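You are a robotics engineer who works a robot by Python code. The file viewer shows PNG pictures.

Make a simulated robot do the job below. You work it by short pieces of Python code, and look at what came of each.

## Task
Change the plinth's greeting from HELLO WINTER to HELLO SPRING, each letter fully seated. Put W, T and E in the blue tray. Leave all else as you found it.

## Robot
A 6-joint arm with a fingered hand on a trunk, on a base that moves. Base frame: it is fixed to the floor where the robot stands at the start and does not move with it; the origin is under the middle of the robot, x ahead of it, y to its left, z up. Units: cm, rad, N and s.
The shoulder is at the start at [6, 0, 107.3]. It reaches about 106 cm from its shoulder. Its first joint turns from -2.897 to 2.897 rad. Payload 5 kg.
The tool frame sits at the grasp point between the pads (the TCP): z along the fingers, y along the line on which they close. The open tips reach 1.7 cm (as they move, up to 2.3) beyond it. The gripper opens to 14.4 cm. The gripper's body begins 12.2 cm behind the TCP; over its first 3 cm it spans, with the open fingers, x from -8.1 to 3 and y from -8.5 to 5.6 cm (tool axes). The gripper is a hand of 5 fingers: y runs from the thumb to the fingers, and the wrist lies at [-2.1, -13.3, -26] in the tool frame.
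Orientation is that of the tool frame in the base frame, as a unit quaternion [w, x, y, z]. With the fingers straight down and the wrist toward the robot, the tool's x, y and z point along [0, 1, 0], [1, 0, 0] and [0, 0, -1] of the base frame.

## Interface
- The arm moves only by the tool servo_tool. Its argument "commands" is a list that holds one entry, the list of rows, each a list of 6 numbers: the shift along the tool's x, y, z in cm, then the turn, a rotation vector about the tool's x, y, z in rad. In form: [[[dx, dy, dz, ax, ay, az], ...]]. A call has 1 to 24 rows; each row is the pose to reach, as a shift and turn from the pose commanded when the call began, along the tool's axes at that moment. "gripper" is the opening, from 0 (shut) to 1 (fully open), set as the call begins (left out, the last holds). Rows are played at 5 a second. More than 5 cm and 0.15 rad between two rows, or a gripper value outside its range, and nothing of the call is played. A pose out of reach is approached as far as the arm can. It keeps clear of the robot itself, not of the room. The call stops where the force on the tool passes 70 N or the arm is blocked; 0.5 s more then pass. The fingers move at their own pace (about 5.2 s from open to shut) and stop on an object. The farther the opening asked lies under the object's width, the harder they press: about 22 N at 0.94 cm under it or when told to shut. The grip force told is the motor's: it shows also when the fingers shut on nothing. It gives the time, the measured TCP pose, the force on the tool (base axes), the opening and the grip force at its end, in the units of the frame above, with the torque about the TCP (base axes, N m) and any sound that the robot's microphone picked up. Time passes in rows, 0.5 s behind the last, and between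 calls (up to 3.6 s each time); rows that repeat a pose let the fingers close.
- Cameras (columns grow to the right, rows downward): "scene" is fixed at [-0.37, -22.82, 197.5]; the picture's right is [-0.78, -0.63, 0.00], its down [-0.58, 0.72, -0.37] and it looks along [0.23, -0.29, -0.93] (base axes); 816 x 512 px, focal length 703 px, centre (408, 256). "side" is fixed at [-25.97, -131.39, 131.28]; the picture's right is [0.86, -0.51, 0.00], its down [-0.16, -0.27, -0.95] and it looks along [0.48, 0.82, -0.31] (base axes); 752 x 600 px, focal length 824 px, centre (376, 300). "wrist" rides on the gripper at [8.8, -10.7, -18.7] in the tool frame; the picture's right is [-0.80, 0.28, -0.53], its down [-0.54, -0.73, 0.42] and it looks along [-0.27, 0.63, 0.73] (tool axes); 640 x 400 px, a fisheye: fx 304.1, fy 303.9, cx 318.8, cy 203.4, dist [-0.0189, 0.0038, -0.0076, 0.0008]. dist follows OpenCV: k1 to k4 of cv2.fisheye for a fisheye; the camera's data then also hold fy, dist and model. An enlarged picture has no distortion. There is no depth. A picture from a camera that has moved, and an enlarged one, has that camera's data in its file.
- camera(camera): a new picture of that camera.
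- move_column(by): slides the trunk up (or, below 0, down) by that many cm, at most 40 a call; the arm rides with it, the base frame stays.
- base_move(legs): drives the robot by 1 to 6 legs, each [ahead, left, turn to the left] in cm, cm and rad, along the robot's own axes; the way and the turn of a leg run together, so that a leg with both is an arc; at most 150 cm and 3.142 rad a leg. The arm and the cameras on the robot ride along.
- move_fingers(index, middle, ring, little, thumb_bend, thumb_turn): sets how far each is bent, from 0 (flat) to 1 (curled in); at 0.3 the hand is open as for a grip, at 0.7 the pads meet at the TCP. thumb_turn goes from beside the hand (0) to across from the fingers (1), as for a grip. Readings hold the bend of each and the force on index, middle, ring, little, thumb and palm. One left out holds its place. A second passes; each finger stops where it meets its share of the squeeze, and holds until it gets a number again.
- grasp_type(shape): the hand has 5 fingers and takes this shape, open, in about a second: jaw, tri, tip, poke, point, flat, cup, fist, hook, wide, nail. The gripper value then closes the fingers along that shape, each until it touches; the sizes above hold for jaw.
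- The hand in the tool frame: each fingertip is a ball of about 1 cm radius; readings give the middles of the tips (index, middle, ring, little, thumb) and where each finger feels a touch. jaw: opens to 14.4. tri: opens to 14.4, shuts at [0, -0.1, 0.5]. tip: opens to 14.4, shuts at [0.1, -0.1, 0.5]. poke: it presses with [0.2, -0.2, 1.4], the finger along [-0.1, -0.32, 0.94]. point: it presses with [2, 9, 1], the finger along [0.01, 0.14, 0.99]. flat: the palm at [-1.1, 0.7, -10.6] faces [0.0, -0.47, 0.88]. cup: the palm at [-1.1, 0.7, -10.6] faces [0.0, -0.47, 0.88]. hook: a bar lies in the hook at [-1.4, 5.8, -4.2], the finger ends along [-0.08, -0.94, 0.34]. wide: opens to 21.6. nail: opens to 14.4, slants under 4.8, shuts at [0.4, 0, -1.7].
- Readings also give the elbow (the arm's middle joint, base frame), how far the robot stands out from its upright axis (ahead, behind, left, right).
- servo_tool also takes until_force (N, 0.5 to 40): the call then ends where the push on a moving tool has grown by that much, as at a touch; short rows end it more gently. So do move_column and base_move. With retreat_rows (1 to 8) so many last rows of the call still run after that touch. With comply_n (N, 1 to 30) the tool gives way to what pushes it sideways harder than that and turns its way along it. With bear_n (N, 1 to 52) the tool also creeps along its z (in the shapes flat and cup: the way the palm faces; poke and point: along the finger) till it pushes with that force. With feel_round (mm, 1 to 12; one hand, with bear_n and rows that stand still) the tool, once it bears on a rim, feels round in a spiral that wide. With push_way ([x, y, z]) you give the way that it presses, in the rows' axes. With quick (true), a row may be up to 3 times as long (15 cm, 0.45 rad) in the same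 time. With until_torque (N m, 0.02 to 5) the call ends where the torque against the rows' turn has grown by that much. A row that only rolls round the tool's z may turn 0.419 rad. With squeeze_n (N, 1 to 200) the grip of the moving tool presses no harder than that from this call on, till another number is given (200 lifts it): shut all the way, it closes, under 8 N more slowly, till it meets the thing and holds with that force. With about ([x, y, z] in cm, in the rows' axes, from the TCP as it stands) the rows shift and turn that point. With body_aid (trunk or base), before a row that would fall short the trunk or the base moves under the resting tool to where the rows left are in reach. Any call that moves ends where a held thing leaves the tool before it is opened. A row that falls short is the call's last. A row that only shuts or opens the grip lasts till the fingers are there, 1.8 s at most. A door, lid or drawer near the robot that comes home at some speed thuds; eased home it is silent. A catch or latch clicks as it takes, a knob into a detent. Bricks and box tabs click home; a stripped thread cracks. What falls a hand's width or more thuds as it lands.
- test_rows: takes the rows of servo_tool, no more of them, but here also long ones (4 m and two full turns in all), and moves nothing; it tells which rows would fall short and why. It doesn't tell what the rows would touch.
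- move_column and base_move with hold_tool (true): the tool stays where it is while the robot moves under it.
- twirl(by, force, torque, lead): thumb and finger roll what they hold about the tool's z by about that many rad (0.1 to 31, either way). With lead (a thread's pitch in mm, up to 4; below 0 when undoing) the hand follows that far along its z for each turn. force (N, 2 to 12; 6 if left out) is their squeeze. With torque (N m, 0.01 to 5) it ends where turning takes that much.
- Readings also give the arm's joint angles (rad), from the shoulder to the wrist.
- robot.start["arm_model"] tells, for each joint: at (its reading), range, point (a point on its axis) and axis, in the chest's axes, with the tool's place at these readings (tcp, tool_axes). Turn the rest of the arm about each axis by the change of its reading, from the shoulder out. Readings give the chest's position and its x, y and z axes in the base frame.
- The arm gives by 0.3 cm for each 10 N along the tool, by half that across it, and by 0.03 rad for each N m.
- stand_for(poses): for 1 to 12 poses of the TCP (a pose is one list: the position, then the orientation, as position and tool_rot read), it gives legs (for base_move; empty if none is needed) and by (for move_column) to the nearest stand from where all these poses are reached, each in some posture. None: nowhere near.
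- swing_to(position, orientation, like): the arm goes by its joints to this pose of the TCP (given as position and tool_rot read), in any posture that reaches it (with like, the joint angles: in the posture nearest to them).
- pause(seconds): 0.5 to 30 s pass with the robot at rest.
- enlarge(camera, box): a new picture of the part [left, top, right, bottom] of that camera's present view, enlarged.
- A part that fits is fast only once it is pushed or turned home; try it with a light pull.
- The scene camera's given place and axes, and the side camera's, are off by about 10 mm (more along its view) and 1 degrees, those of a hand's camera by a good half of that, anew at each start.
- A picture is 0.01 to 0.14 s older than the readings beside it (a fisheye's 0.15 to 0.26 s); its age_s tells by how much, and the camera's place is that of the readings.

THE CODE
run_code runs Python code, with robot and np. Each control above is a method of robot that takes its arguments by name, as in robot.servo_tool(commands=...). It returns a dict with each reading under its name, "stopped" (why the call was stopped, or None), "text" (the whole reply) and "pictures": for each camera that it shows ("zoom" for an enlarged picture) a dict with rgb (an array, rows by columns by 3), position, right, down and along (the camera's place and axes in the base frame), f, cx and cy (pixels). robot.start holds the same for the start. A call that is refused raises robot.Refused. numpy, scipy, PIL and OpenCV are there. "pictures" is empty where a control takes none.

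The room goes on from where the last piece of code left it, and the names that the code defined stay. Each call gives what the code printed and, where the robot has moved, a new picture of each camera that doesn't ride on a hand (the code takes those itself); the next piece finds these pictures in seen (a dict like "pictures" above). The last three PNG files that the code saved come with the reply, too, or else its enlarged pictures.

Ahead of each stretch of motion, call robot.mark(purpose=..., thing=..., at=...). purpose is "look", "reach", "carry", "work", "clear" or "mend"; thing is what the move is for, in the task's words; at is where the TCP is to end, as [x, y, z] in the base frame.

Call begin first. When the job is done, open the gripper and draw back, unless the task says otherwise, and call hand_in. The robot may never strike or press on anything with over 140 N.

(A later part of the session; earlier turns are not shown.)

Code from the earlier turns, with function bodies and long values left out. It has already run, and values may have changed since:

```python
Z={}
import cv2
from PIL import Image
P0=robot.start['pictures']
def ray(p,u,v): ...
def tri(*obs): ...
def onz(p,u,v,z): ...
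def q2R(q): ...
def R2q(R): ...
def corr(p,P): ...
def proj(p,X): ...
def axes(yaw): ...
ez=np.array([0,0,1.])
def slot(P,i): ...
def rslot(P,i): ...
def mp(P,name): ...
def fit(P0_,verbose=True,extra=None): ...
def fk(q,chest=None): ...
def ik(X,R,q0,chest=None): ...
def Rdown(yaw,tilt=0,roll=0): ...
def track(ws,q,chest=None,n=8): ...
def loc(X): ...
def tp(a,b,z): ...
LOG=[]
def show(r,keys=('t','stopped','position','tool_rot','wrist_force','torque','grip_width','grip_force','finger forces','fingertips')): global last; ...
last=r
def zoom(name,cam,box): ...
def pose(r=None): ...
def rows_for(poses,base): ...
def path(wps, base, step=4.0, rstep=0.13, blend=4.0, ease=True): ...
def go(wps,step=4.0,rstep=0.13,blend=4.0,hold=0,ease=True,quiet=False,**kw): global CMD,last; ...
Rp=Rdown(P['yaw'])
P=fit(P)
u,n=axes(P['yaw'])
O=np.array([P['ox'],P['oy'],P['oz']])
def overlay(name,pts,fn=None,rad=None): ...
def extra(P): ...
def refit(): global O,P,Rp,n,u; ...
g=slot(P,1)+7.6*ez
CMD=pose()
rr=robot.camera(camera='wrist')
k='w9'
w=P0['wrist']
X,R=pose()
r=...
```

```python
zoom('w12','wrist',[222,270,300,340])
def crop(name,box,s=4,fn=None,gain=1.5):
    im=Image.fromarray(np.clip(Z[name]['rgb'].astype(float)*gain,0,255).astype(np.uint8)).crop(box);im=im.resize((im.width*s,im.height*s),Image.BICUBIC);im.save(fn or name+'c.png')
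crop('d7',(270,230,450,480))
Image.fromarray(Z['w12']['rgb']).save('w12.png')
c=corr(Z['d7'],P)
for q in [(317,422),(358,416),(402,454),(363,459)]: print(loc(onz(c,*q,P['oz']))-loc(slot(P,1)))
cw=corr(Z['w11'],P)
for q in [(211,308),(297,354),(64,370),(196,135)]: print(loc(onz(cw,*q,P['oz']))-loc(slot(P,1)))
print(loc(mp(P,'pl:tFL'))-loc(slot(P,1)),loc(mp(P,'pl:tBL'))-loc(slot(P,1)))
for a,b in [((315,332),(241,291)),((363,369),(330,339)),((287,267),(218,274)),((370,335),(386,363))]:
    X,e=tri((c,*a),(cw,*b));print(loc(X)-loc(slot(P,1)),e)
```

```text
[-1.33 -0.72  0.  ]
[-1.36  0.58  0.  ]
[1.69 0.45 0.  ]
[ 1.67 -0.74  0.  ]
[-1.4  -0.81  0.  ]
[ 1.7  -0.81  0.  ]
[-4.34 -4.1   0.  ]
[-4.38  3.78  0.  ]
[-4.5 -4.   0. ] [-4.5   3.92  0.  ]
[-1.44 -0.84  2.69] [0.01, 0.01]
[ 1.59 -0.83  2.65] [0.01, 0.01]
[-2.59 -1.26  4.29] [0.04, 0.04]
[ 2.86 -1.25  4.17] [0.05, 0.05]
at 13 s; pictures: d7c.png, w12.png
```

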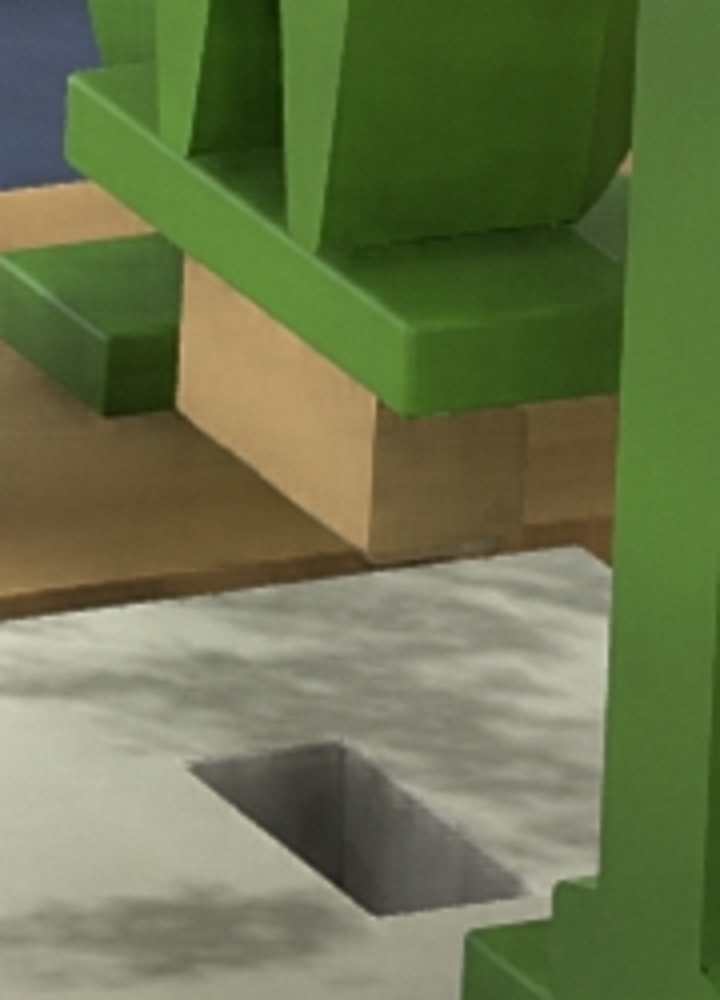

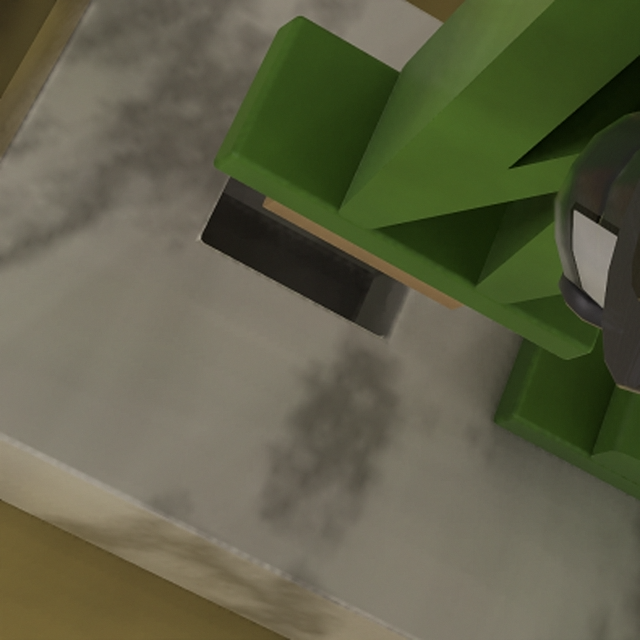

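```python
tc=tri((corr(Z['s5'],P),336,460),(corr(Z['d4'],P),695,183))[0];print(loc(tc))
for q in [(82,183),(340,16),(597,278),(336,463)]: print(loc(onz(corr(Z['s5'],P),*q,tc[2])))
def tp(a,b,z): return O+a*u+b*n+z*ez
def L3(X): return [round(float(v),2) for v in X]
Rt=Rdown(P['yaw'],-0.58)
wps=[(tp(-15,7,16),Rp),(tp(11.8,29.5,14),Rt),(tp(11.8,29.5,6.2),Rt)]
print(robot.test_rows(commands=[rows_for(path(wps,CMD),CMD)])['text'])
robot.mark(purpose='carry',thing='letter W',at=L3(tp(11.8,29.5,4.8)))
r=go(wps)
if not r['stopped']:
    r=go([(tp(11.8,29.5,4.0),Rt)],step=0.3,until_force=2,ease=False);print(r['text'])
    zoom('w13','wrist',[170,150,400,390])
```

```text
[ 7.9  19.82  0.36]
[ 7.71 46.47  0.36]
[27.76 46.61  0.36]
[27.69 19.91  0.36]
[ 7.82 19.74  0.36]
every row is in reach
fingertips at the last pose, as now bent (base frame): [[75.7, -63.0, 88.4], [75.2, -65.4, 88.5], [67.6, -66.5, 95.4], [66.8, -68.1, 95.9], [72.4, -63.7, 86.6]]
t: 16.9 | stopped: None | position: [73.87, -63.76, 88.06] | tool_rot: [0.219, 0.734, 0.616, 0.185] | wrist_force: [0.0, 0.1, -1.1] | torque: [0.03, -0.04, -0.03] | grip_width: 1.55 | grip_force: 15.1 | finger forces: [7.5, 6.1, 0.0, 0.0, 13.8, 0.0] | fingertips: [[1.31, 1.6, 0.62], [-1.21, 1.43, 0.52], [-3.54, -0.7, -9.33], [-5.32, -0.82, -9.97], [0.02, -1.98, 0.33]]
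  loc [11.89 29.37  6.49] dev [-0.14 -0.06  0.29] [-0.001  0.001  0.001]
t: 19.0 | stopped: stopped in row 8: the force on the tool changed by as much as was asked; the commanded pose now lies on the row's line, as far along as the tool got | position: [73.73, -63.88, 86.27] | tool_rot: [0.219, 0.734, 0.616, 0.185] | wrist_force: [-0.6, 0.8, -0.8] | torque: [-0.01, 0.0, 0.02] | grip_width: 1.56 | grip_force: 15.2 | finger forces: [8.0, 6.4, 0.0, 0.1, 14.3, 0.0] | fingertips: [[1.31, 1.5, 0.49], [-1.21, 1.43, 0.52], [-3.54, -0.7, -9.33], [-5.32, -0.82, -9.97], [0.01, -2.1, 0.36]]
  loc [12.03 29.25  4.7 ] dev [0. 0. 0.] [0. 0. 0.]
t: 19.0
position: [73.73, -63.88, 86.27]
tool_rot: [0.219, 0.734, 0.616, 0.185]
wrist_force: [-0.6, 0.8, -0.8]
torque: [-0.01, 0.0, 0.02]
grip_width: 1.56
grip_force: 15.2
shape: tri
bend: [0.67, 0.68, 1.0, 1.0, 0.64, 1.0]
finger forces: [8.0, 6.4, 0.0, 0.1, 14.3, 0.0]
fingertips: [[1.31, 1.5, 0.49], [-1.21, 1.43, 0.52], [-3.54, -0.7, -9.33], [-5.32, -0.82, -9.97], [0.01, -2.1, 0.36]]
touch: [[1.3, 0.82, 0.48], [-1.48, 0.64, 0.51], -, -, [0.03, -1.19, 0.44]]
joint angles: [0.977, 0.892, 0.0, 1.442, 1.628, 0.918, -2.56]
elbow: [29.93, -34.78, 126.51]
joints allow a turn about the tool's z of: [0.873, -1.222]
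trunk travel left (down, up): [-48.2, 10.8]
robot x, y, heading: [6.92, -10.1, 0.001]
stands out: [70.5, 31.9, 31.9, 62.2]
chest position: [7.22, -10.06, 107.26]
chest axes: [[1.0, 0.0011, -0.0009], [-0.0011, 1.0, 0.0013], [0.0009, -0.0013, 1.0]]
stopped in row 8: the force on the tool changed by as much as was asked; the commanded pose now lies on the row's line, as far along as the tool got
at 19 s; pictures: scene, side, 044_zoom.png
```

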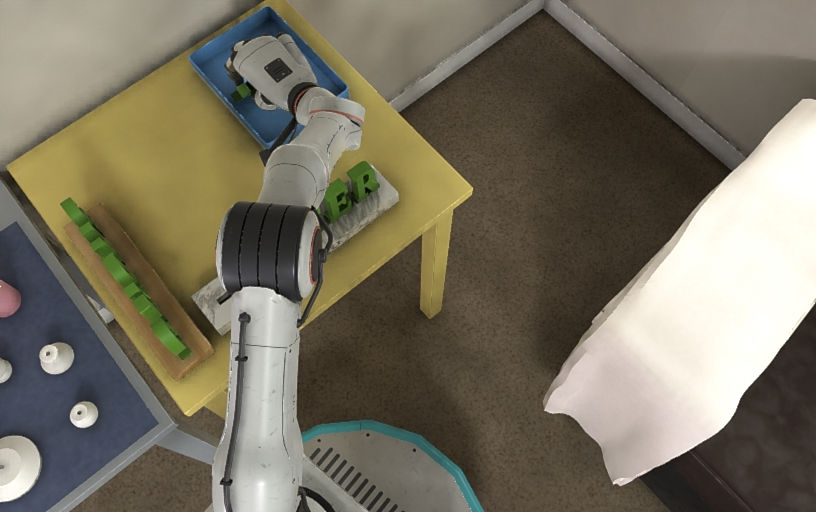

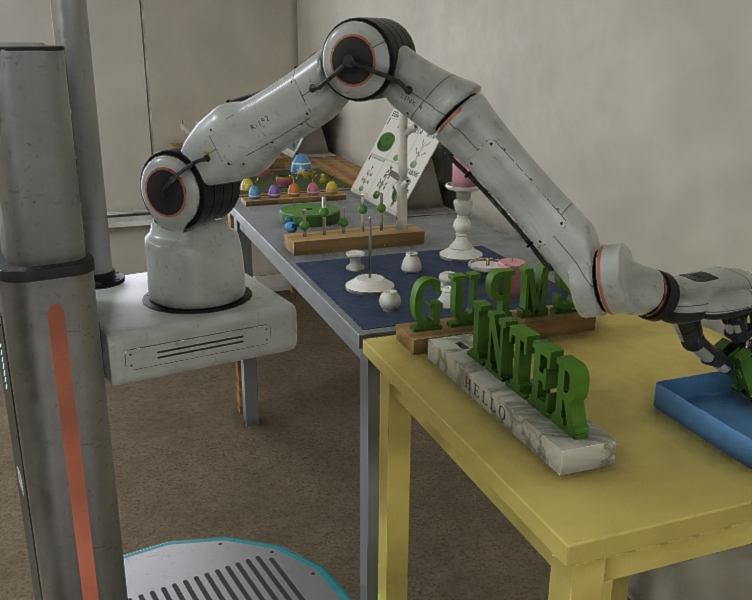

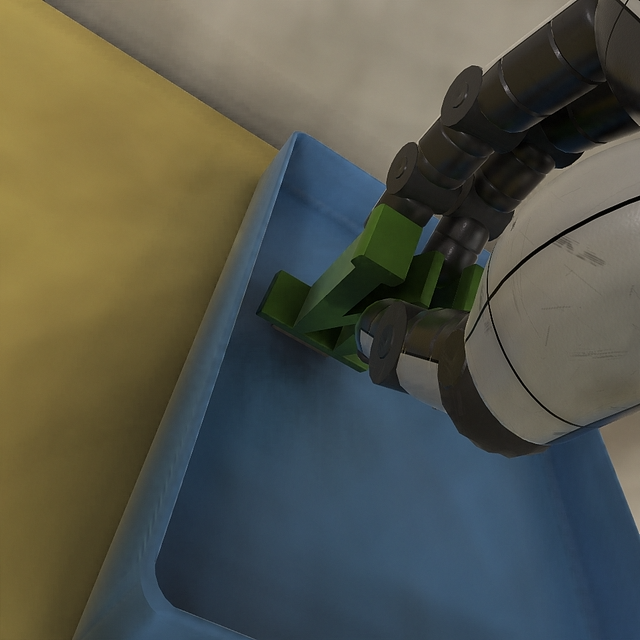

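```python
X=CMD[0]
robot.mark(purpose='clear',thing='letter W',at=L3(X-2*n))
r=go([(X-2*n,Rt)],step=0.25,ease=False,gripper=0.5)
zoom('w14','wrist',[170,150,400,390])
gT=slot(P,4)+7.6*ez
robot.mark(purpose='reach',thing='letter T',at=L3(gT))
r=go([(X-3.5*n+9*ez,Rdown(P['yaw'],-0.45)),(gT+9*ez+3*n,Rp),(gT+4.5*ez,Rp)],gripper=0.33)
zoom('w15','wrist',[200,240,360,400])
```

```text
t: 21.0 | stopped: None | position: [71.95, -63.64, 86.33] | tool_rot: [0.22, 0.734, 0.615, 0.185] | wrist_force: [-0.5, 0.2, 0.2] | torque: [-0.01, 0.03, 0.02] | grip_width: 7.27 | grip_force: 0.0 | finger forces: [0.0, 0.1, 0.1, 0.1, 0.0, 0.0] | fingertips: [[1.29, 4.45, 0.59], [-1.2, 4.57, 0.59], [-3.48, -1.01, -7.87], [-5.12, -1.18, -8.78], [-0.04, -4.92, 0.32]]
  loc [12.1  27.46  4.76] dev [ 0.19 -0.11  0.06] [-0.003 -0.     0.002]
t: 24.4 | stopped: None | position: [46.58, -49.92, 94.0] | tool_rot: [0.002, 0.765, 0.644, 0.0] | wrist_force: [-0.6, -0.1, 0.4] | torque: [-0.01, 0.04, 0.02] | grip_width: 4.75 | grip_force: 0.1 | finger forces: [0.0, 0.0, 0.0, 0.0, 0.0, 0.0] | fingertips: [[1.24, 3.42, 0.64], [-1.31, 3.39, 0.63], [-3.47, -1.02, -7.77], [-5.12, -1.18, -8.78], [-0.02, -3.49, 0.41]]
  loc [ 2.97  0.1  12.43] dev [0.09 0.14 0.33] [-0.003 -0.003 -0.002]
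at 24 s; pictures: scene, side, 047_zoom.png, 049_zoom.png
```

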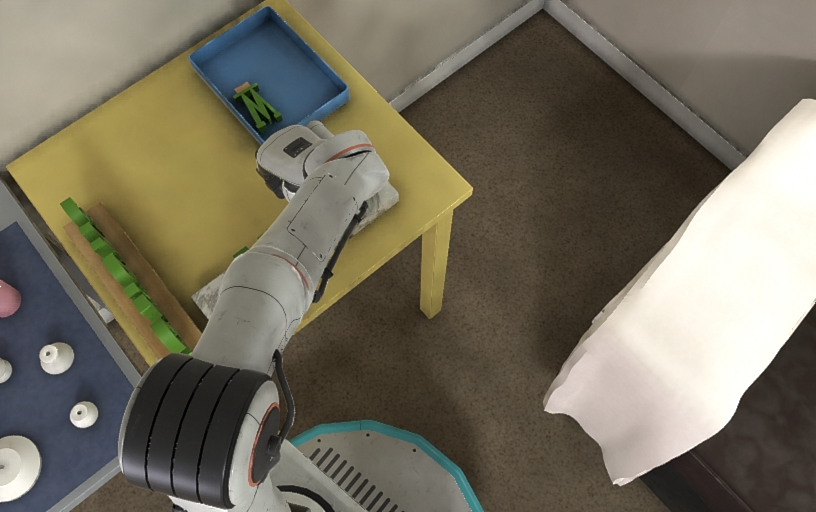

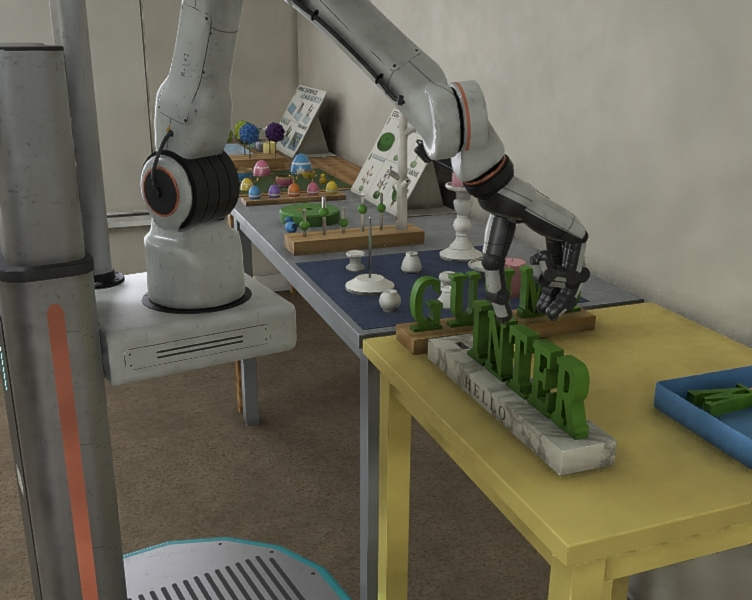

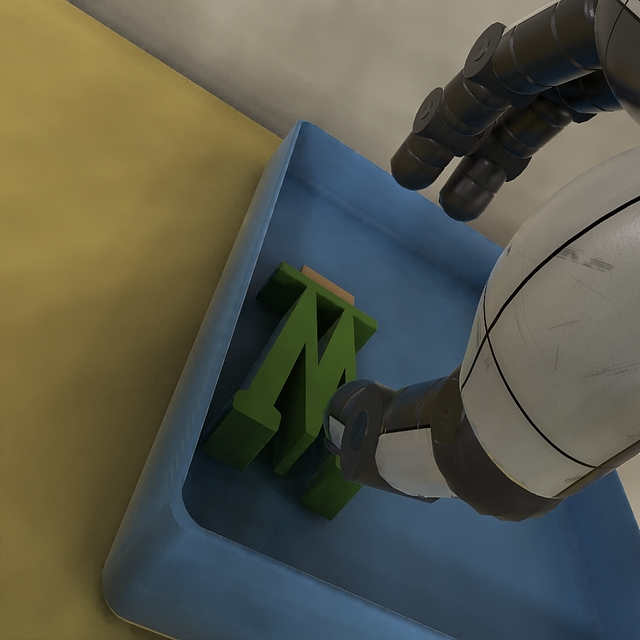

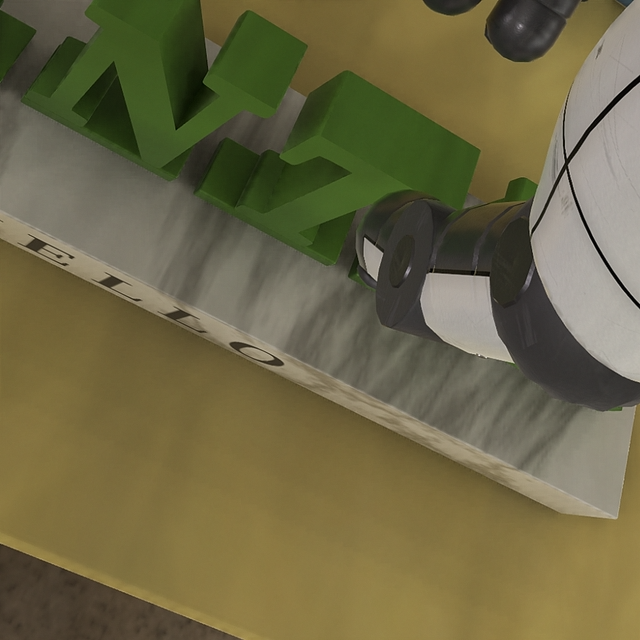

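```python
known=set(LOG[0].keys())
for r_ in LOG:
    e={k:v for k,v in r_.items() if k not in known and k not in('touch','mean force')}
    if e: print(r_['t'],e)
def show(r,keys=('t','stopped','position','wrist_force','mean force','torque','grip_width','finger forces')):
    global last
    last=r;LOG.append(r)
    print(' | '.join(f'{k}: {r.get(k)}' for k in keys if r.get(k) is not None),'tips',[r['fingertips'][i] for i in (0,1,4)],{k:v for k,v in r.items() if k not in known and k!='mean force'})
gT=slot(P,4)+8.1*ez
robot.mark(purpose='reach',thing='letter T',at=L3(gT))
r=go([(gT,Rp)],step=2.0,gripper=0.25)
r=go([],hold=3,gripper=0,squeeze_n=15)
zoom('w16','wrist',[200,210,360,370])
if 1.0<r['grip_width']<2.4:
    robot.mark(purpose='work',thing='letter T',at=L3(gT+4*ez))
    r=go([(gT+4*ez,Rp)],step=0.6,until_force=15)
    zoom('w17','wrist',[200,210,360,370]);zoom('d8','side',[460,320,586,420])
```

```text
19.0 {'stopped in row 8': "the force on the tool changed by as much as was asked; the commanded pose now lies on the row's line, as far along as the tool got"}
t: 25.3 | position: [46.8, -50.05, 89.76] | wrist_force: [0.4, 0.7, -0.7] | torque: [-0.01, -0.05, -0.02] | grip_width: 3.55 | finger forces: [0.0, 0.1, 0.0, 0.0, 0.1, 0.0] tips [[1.14, 2.72, 0.62], [-1.3, 2.63, 0.59], [0.02, -2.82, 0.44]] {}
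  loc [3.06 0.34 8.19] dev [0.31 0.01 0.09] [-0.003  0.    -0.002]
t: 27.4 | position: [46.77, -50.06, 89.78] | wrist_force: [-0.3, -0.7, 0.7] | mean force: [-0.2, -0.02, -0.05] | torque: [0.0, 0.07, -0.01] | grip_width: 1.3 | finger forces: [8.2, 6.3, 0.0, 0.0, 14.1, 0.1] tips [[1.15, 1.52, 0.59], [-1.3, 1.58, 0.46], [-0.03, -1.93, 0.44]] {'touch': [[1.31, 0.92, 0.42], [-1.53, 0.88, 0.3], None, None, [-0.05, -1.11, 0.45]]}
  loc [3.08 0.31 8.21] dev [0.28 0.   0.11] [-0.003 -0.003  0.   ]
t: 29.6 | position: [46.62, -49.97, 93.86] | wrist_force: [-0.1, 0.3, 0.5] | torque: [0.01, -0.01, -0.01] | grip_width: 1.28 | finger forces: [8.1, 6.5, 0.0, 0.0, 13.5, 0.0] tips [[1.15, 1.52, 0.59], [-1.3, 1.58, 0.46], [-0.03, -1.93, 0.44]] {'touch': [[1.25, 0.91, 0.38], [-1.5, 0.86, 0.39], None, None, [0.02, -1.08, 0.39]]}
  loc [ 3.02  0.15 12.29] dev [0.13 0.09 0.19] [-0.005 -0.004 -0.002]
at 30 s; pictures: scene, side, 053_zoom.png, 055_zoom.png, 056_zoom.png
```

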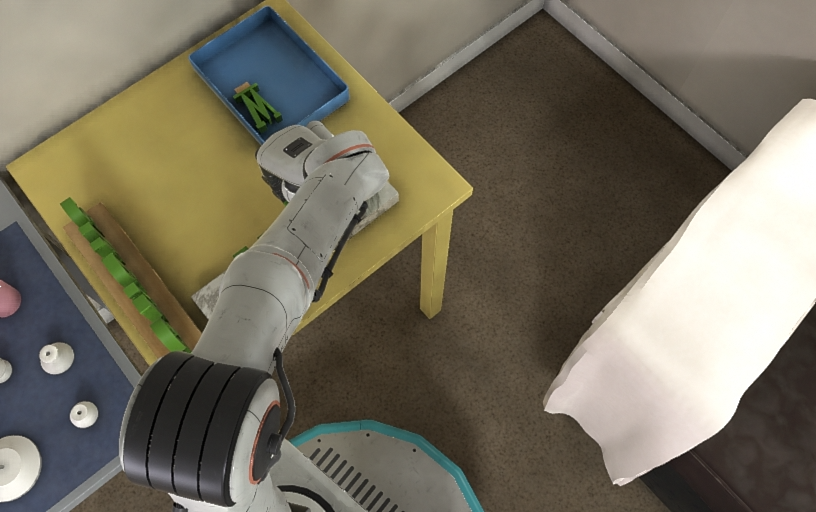

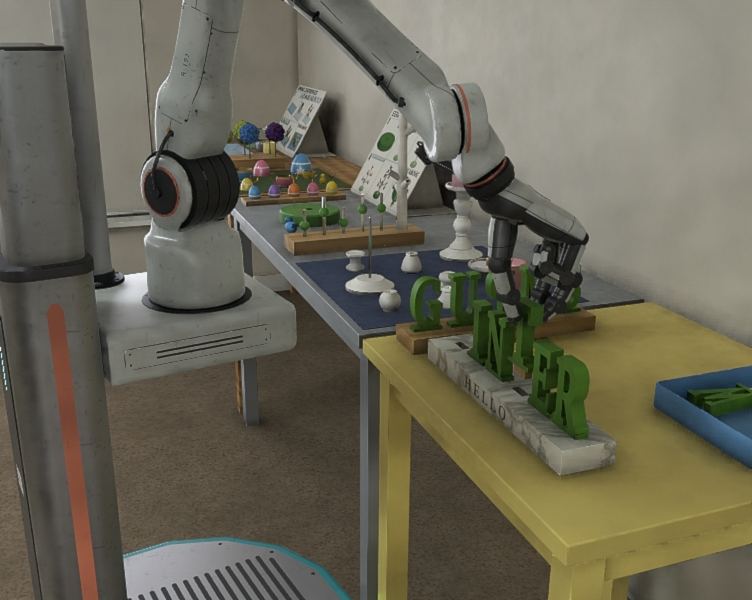

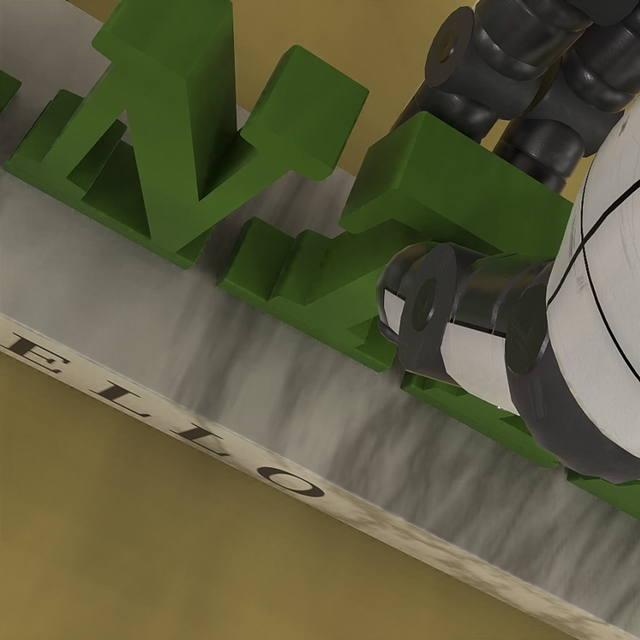

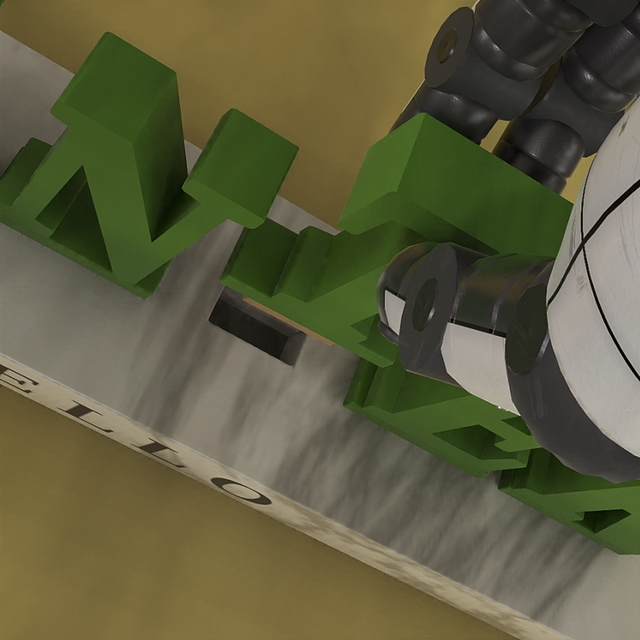

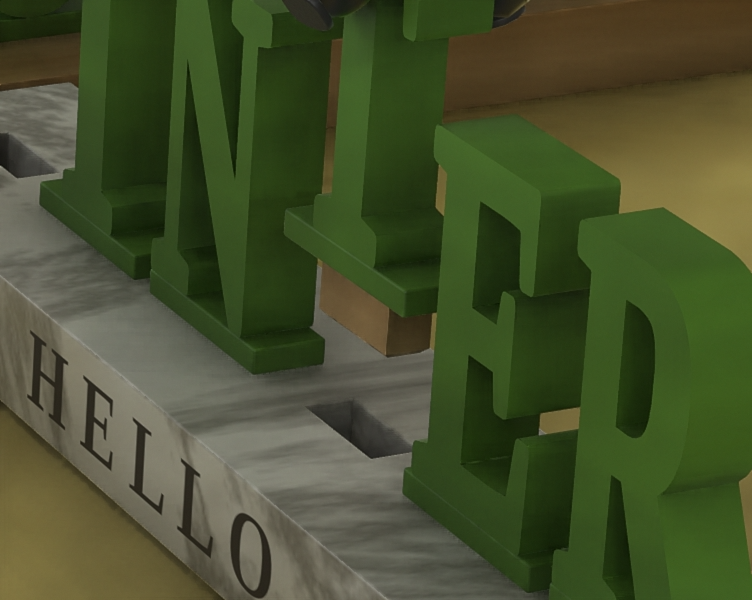

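```python
def to_tray(name,a0,a1,gh):
    zt=4.7+(gh-7.6)*0.836
    wps=[(tp(a0,8,15.5),Rp),(tp(a1,29.5,13.5),Rt),(tp(a1,29.5,zt+1.0),Rt)]
    t=robot.test_rows(commands=[rows_for(path(wps,CMD),CMD)])['text'];print(t[:40]);assert 'every row' in t
    robot.mark(purpose='carry',thing='letter '+name,at=L3(tp(a1,29.5,zt)))
    r=go(wps);assert not r['stopped']
    r=go([(tp(a1,29.5,zt-0.3),Rt)],step=0.35,until_force=2.5,ease=False)
    X=CMD[0]
    robot.mark(purpose='clear',thing='letter '+name,at=L3(X-2*n))
    r=go([(X-2*n,Rt)],step=0.25,ease=False,gripper=0.5)
    return X
X=to_tray('T',3.1,18.0,8.1)
zoom('w18','wrist',[170,150,400,390])
gE=slot(P,5)+8.6*ez
robot.mark(purpose='reach',thing='letter E',at=L3(gE))
r=go([(X-3.5*n+9*ez,Rdown(P['yaw'],-0.45)),(gE+8*ez+3*n,Rp),(gE+3.5*ez,Rp)],gripper=0.33)
zoom('w19','wrist',[200,240,360,400]);zoom('d9','side',[460,320,586,420])
```

```text
every row is in reach
fingertips at the 
t: 33.2 | position: [72.99, -69.8, 87.82] | wrist_force: [-0.3, 0.3, -0.1] | torque: [-0.03, 0.03, 0.0] | grip_width: 1.28 | finger forces: [8.3, 6.5, 0.0, 0.0, 13.5, 0.0] tips [[1.15, 1.52, 0.59], [-1.3, 1.58, 0.46], [-0.03, -1.93, 0.44]] {'touch': [[1.32, 0.86, 0.38], [-1.45, 0.91, 0.44], None, None, [-0.03, -1.1, 0.46]]}
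  loc [17.99 29.55  6.25] dev [0.05 0.   0.13] [-0.001 -0.006  0.002]
t: 34.4 | position: [73.09, -69.95, 86.62] | wrist_force: [-1.3, 0.1, 2.4] | torque: [0.0, -0.09, 0.01] | grip_width: 1.27 | finger forces: [9.1, 6.7, 0.0, 0.1, 13.3, 0.1] tips [[1.15, 1.52, 0.59], [-1.3, 1.58, 0.46], [-0.03, -1.93, 0.44]] {'touch': [[1.21, 0.95, 0.45], [-1.45, 0.87, 0.41], None, None, [0.0, -1.04, 0.48]]}
  loc [18.12 29.67  5.05] dev [ 0.15 -0.15  0.23] [-0.002 -0.005  0.002]
t: 36.4 | position: [71.14, -69.55, 86.56] | wrist_force: [-0.1, 0.1, -0.1] | torque: [0.02, -0.04, -0.03] | grip_width: 7.19 | finger forces: [0.1, 0.0, 0.0, 0.1, 0.0, 0.1] tips [[1.14, 4.61, 0.58], [-1.32, 4.63, 0.49], [-0.04, -4.7, 0.38]] {}
  loc [18.06 27.68  4.99] dev [ 0.17 -0.09  0.17] [-0.001 -0.009  0.002]
t: 39.7 | position: [45.54, -56.12, 93.63] | wrist_force: [0.7, 0.0, -0.1] | torque: [0.0, 0.0, 0.0] | grip_width: 4.84 | finger forces: [0.0, 0.0, 0.1, 0.1, 0.0, 0.0] tips [[1.2, 3.44, 0.71], [-1.3, 3.41, 0.52], [0.04, -3.52, 0.45]] {}
  loc [ 9.26  0.15 12.06] dev [ 0.13  0.11 -0.04] [-0.003 -0.003  0.   ]
at 40 s; pictures: scene, side, 062_zoom.png, 064_zoom.png, 065_zoom.png
```

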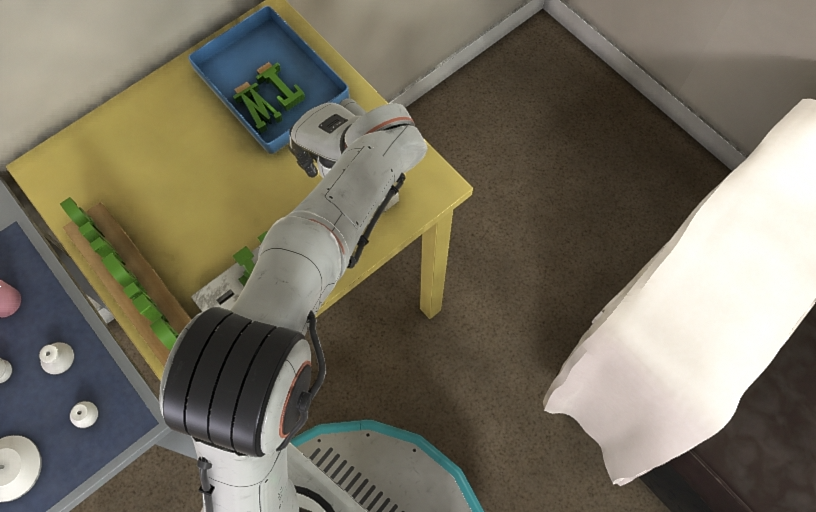

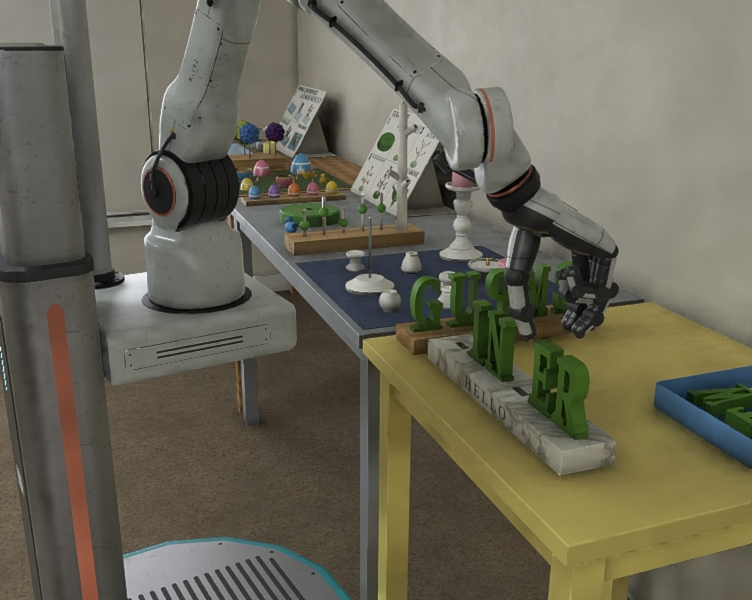

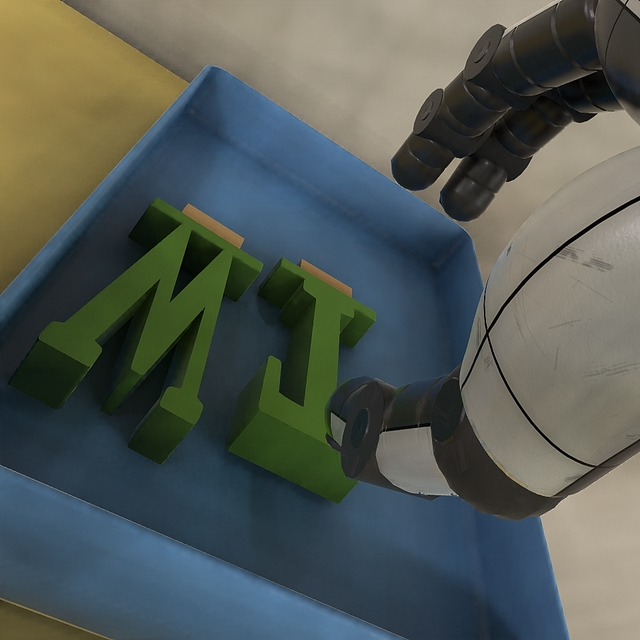

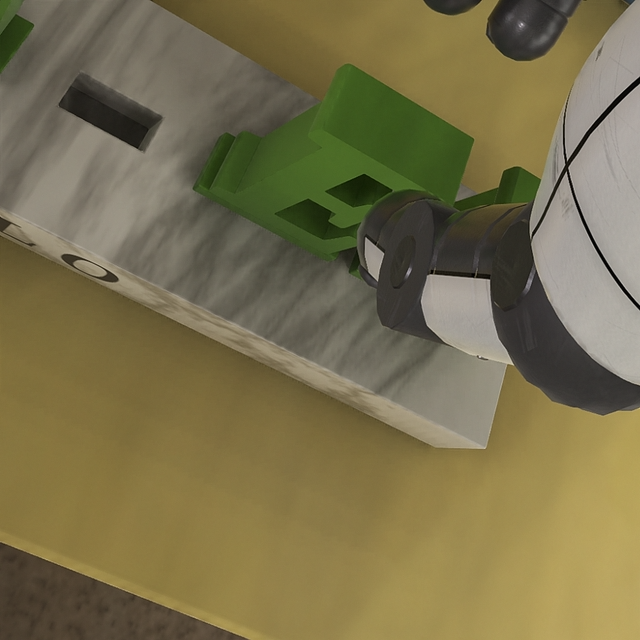

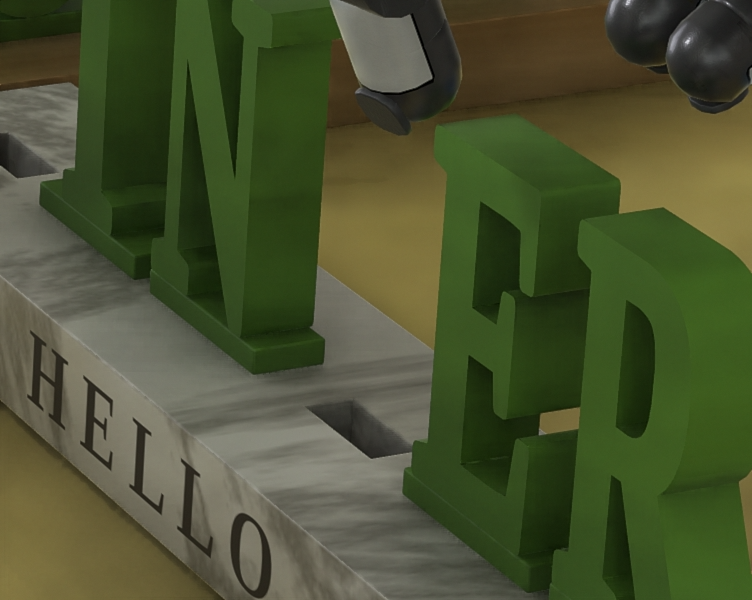

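```python
def face(name,C,uu,nn,s=40):
    a,b=np.meshgrid(np.arange(-3.2*s,3.2*s)/s,10-np.arange(0,10.5*s)/s)
    X=C-nn*P['ft']/2+a[...,None]*uu+b[...,None]*ez
    q=proj(corr(Z[name],P),X).astype(np.float32)
    im=cv2.remap(Z[name]['rgb'],q[...,0],q[...,1],cv2.INTER_CUBIC);im=np.clip(im*1.9,0,255).astype(np.uint8)
    for i in range(-3,4):
        for j in range(0,10): cv2.circle(im,(int((i+3.2)*s),int((10-j)*s)),2 if i==0 else 1,(255,0,0) if j%5 else (255,255,255),-1)
    return im
ru,rn=axes(P['ryaw']+np.pi/2)
top=np.hstack([face('w3',slot(P,2),u,n),face('w2',slot(P,3),u,n),face('d4',slot(P,5),u,n),face('d4',slot(P,6),u,n)])
zoom('d10','side',[430,250,556,350])
bot=np.hstack([face('d2',rslot(P,1),ru,rn),face('d10',rslot(P,3),ru,rn),face('d3',rslot(P,3),ru,rn),face('d3',rslot(P,5),ru,rn)])
Image.fromarray(np.vstack([top,bot])).save('faces.png')
```

```text
at 40 s; pictures: faces.png
```

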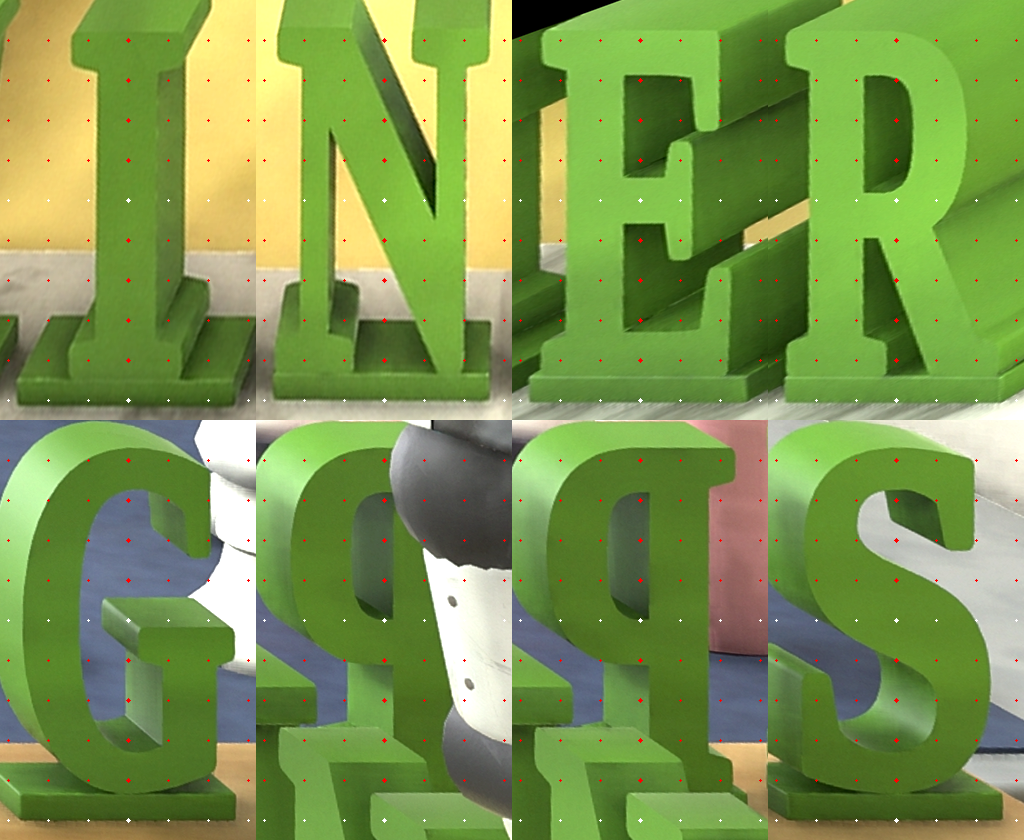

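```python
gE=slot(P,5)+8.85*ez-0.1*u
robot.mark(purpose='reach',thing='letter E',at=L3(gE))
r=go([(gE,Rp)],step=2.0,gripper=0.25)
r=go([],hold=2,gripper=0,squeeze_n=15)
zoom('w20','wrist',[200,210,360,370])
if 1.0<r['grip_width']<2.4:
    robot.mark(purpose='work',thing='letter E',at=L3(gE+3.5*ez))
    r=go([(gE+3.5*ez,Rp)],step=0.6,until_force=15)
    zoom('w21','wrist',[200,210,360,370]);zoom('d11','side',[480,335,606,435])
```

```text
t: 40.6 | position: [45.36, -56.01, 90.29] | wrist_force: [-0.1, -0.8, 0.0] | torque: [-0.01, -0.02, 0.01] | grip_width: 3.82 | finger forces: [0.1, 0.1, 0.0, 0.0, 0.1, 0.0] tips [[1.19, 2.76, 0.49], [-1.23, 2.83, 0.44], [0.08, -2.8, 0.46]] {}
  loc [ 9.18 -0.05  8.72] dev [-0.07  0.12 -0.13] [-0.002 -0.001  0.003]
t: 42.5 | position: [45.36, -56.01, 90.3] | wrist_force: [0.5, -0.3, -0.3] | mean force: [0.26, -0.21, 0.21] | torque: [0.05, -0.03, -0.02] | grip_width: 1.48 | finger forces: [7.8, 5.6, 0.0, 0.1, 13.3, 0.1] tips [[1.32, 1.59, 0.58], [-1.33, 1.67, 0.52], [-0.01, -2.12, 0.36]] {'touch': [[1.24, 0.8, 0.61], [-1.34, 0.85, 0.49], None, None, [0.0, -1.21, 0.37]]}
  loc [ 9.18 -0.05  8.73] dev [-0.07  0.12 -0.12] [-0.002 -0.001  0.003]
t: 44.8 | position: [45.54, -56.16, 94.05] | wrist_force: [-0.2, -0.1, 0.5] | torque: [-0.04, -0.01, 0.01] | grip_width: 1.48 | finger forces: [7.5, 5.8, 0.0, 0.0, 13.4, 0.1] tips [[1.32, 1.59, 0.58], [-1.33, 1.67, 0.52], [-0.01, -2.12, 0.36]] {'touch': [[1.25, 0.75, 0.56], [-1.36, 0.8, 0.51], None, None, [-0.01, -1.19, 0.38]]}
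  loc [ 9.3   0.15 12.48] dev [ 0.11 -0.03  0.13] [-0.002 -0.004  0.003]
at 45 s; pictures: scene, side, 070_zoom.png, 072_zoom.png, 073_zoom.png
```

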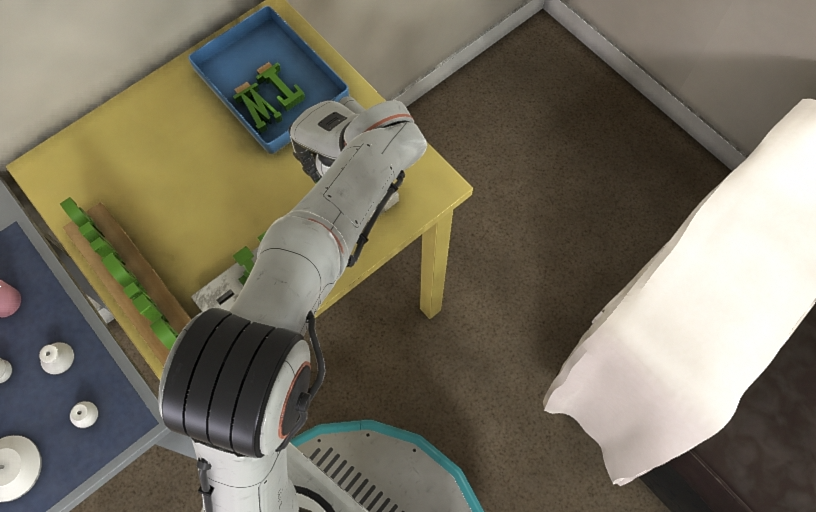

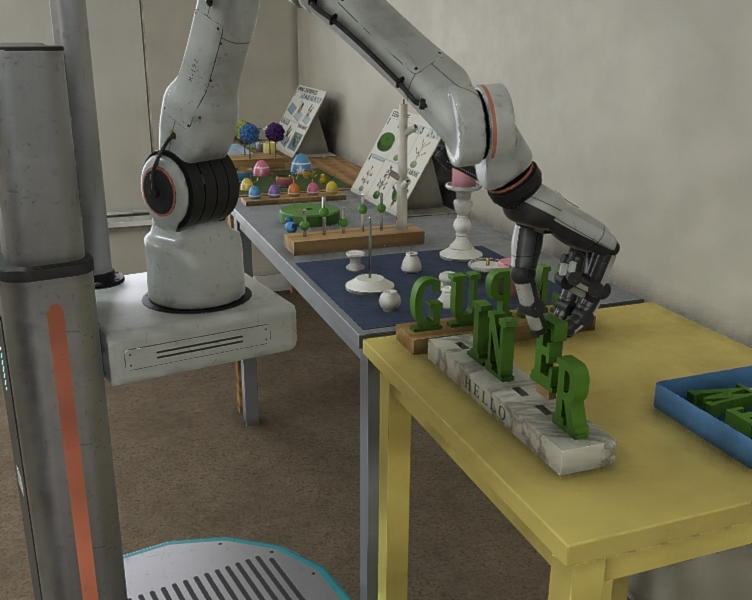

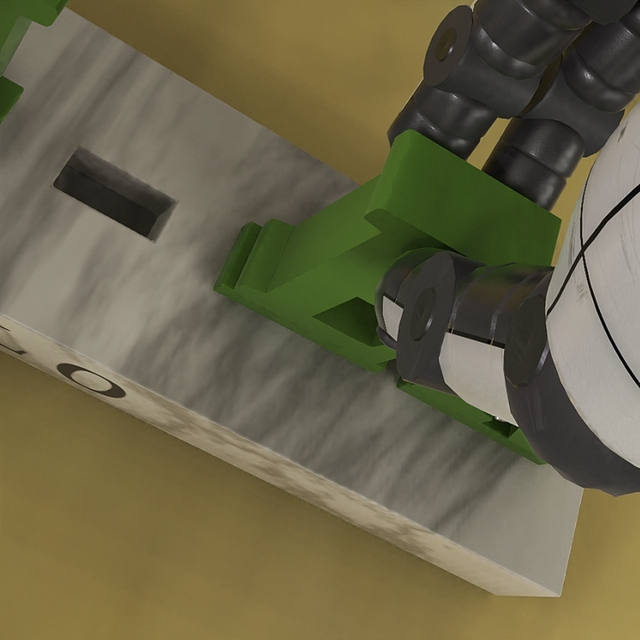

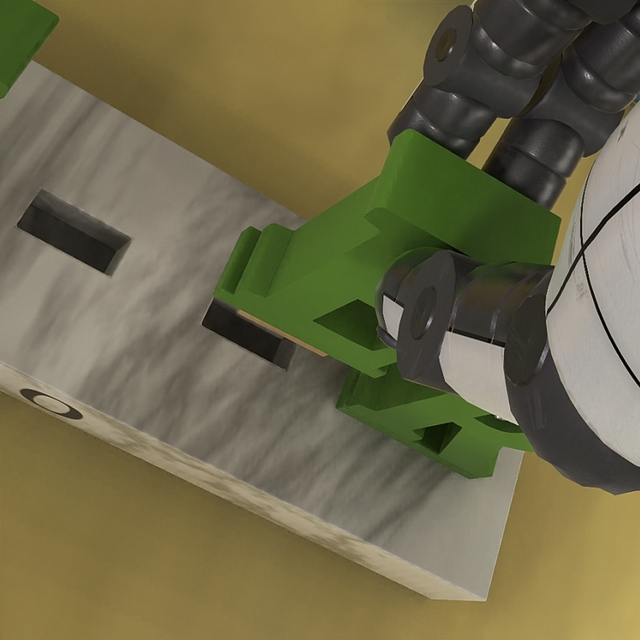

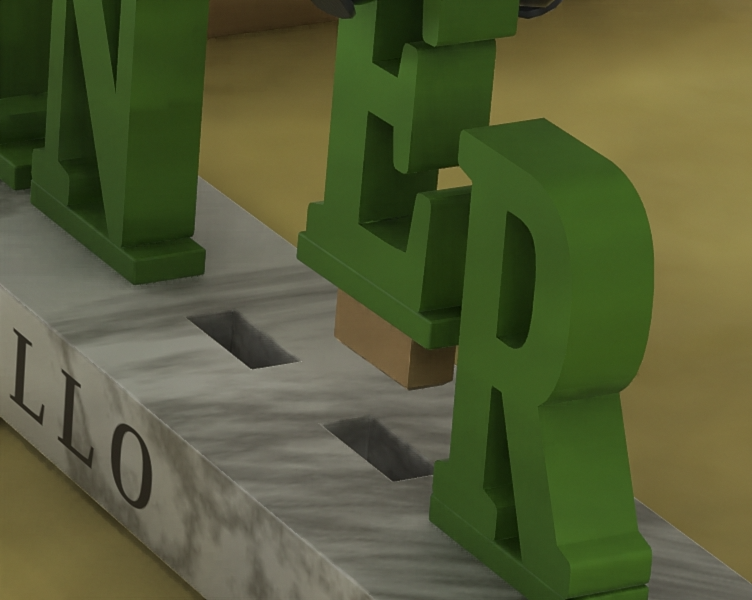

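```python
zoom('s6','scene',[215,40,361,160]);c=corr(Z['s6'],P);im=Z['s6']['rgb'].astype(int)
m=(im[...,1]>im[...,0]*1.35)&(im[...,1]>im[...,2]*1.8)&(im[...,1]>70)
ys,xs=np.nonzero(m);L=np.array([loc(onz(c,x,y,P['oz']-1.2)) for x,y in zip(xs[::20],ys[::20])]);print(np.percentile(L,[0.5,99.5],axis=0))
umax=np.percentile(L[:,0],99.5);assert umax<21.2
X=to_tray('E',9.3,23.8,8.85)
zoom('w22','wrist',[170,150,400,390])
gN=slot(P,3)+6.65*ez+0.35*u
robot.mark(purpose='reach',thing='letter N',at=L3(gN))
r=go([(X-3.5*n+9*ez,Rdown(P['yaw'],-0.45)),(gN+10*ez+3*n,Rp),(gN+5.5*ez,Rp)],gripper=0.33)
zoom('w23','wrist',[200,240,360,400]);zoom('d12','side',[480,335,606,435])
```

```text
[[ 9.2959 24.63   -1.2   ]
 [20.5841 34.8741 -1.2   ]]
every row is in reach
fingertips at the 
t: 48.5 | position: [72.01, -75.75, 88.78] | wrist_force: [-0.5, -0.4, -0.5] | torque: [0.03, 0.01, 0.01] | grip_width: 1.51 | finger forces: [7.2, 6.4, 0.0, 0.1, 13.7, 0.0] tips [[1.32, 1.59, 0.58], [-1.18, 1.57, 0.47], [-0.01, -2.12, 0.36]] {'touch': [[1.21, 0.79, 0.57], [-1.2, 0.76, 0.5], None, None, [0.06, -1.23, 0.35]]}
  loc [24.02 29.61  7.21] dev [ 0.07 -0.23  0.47] [ 0.001 -0.002  0.003]
t: 49.7 | position: [72.02, -75.53, 87.47] | wrist_force: [0.1, 0.0, 0.8] | torque: [0.04, -0.06, -0.02] | grip_width: 1.51 | finger forces: [7.7, 6.5, 0.0, 0.0, 13.8, 0.0] tips [[1.32, 1.59, 0.58], [-1.18, 1.57, 0.47], [-0.01, -2.12, 0.36]] {'touch': [[1.21, 0.78, 0.6], [-1.29, 0.81, 0.53], None, None, [-0.05, -1.2, 0.42]]}
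  loc [23.8  29.58  5.9 ] dev [ 0.08 -0.01  0.46] [0.002 0.001 0.002]
t: 51.7 | position: [70.13, -75.22, 87.33] | wrist_force: [-0.9, -1.0, 0.0] | torque: [0.05, 0.02, 0.02] | grip_width: 7.24 | finger forces: [0.1, 0.1, 0.0, 0.1, 0.1, 0.0] tips [[1.34, 4.57, 0.57], [-1.18, 4.65, 0.54], [-0.01, -4.78, 0.49]] {}
  loc [23.82 27.67  5.76] dev [ 0.16 -0.05  0.32] [ 0.001 -0.002  0.003]
t: 55.9 | position: [47.51, -44.07, 93.77] | wrist_force: [0.0, -0.2, -0.3] | torque: [0.05, 0.01, 0.01] | grip_width: 4.76 | finger forces: [0.0, 0.0, 0.1, 0.0, 0.0, 0.0] tips [[1.21, 3.24, 0.52], [-1.23, 3.3, 0.58], [0.01, -3.44, 0.39]] {}
  loc [-2.95  0.   12.2 ] dev [-0.    0.17  0.05] [-0.006 -0.002  0.003]
at 56 s; pictures: scene, side, 080_zoom.png, 082_zoom.png, 083_zoom.png
```

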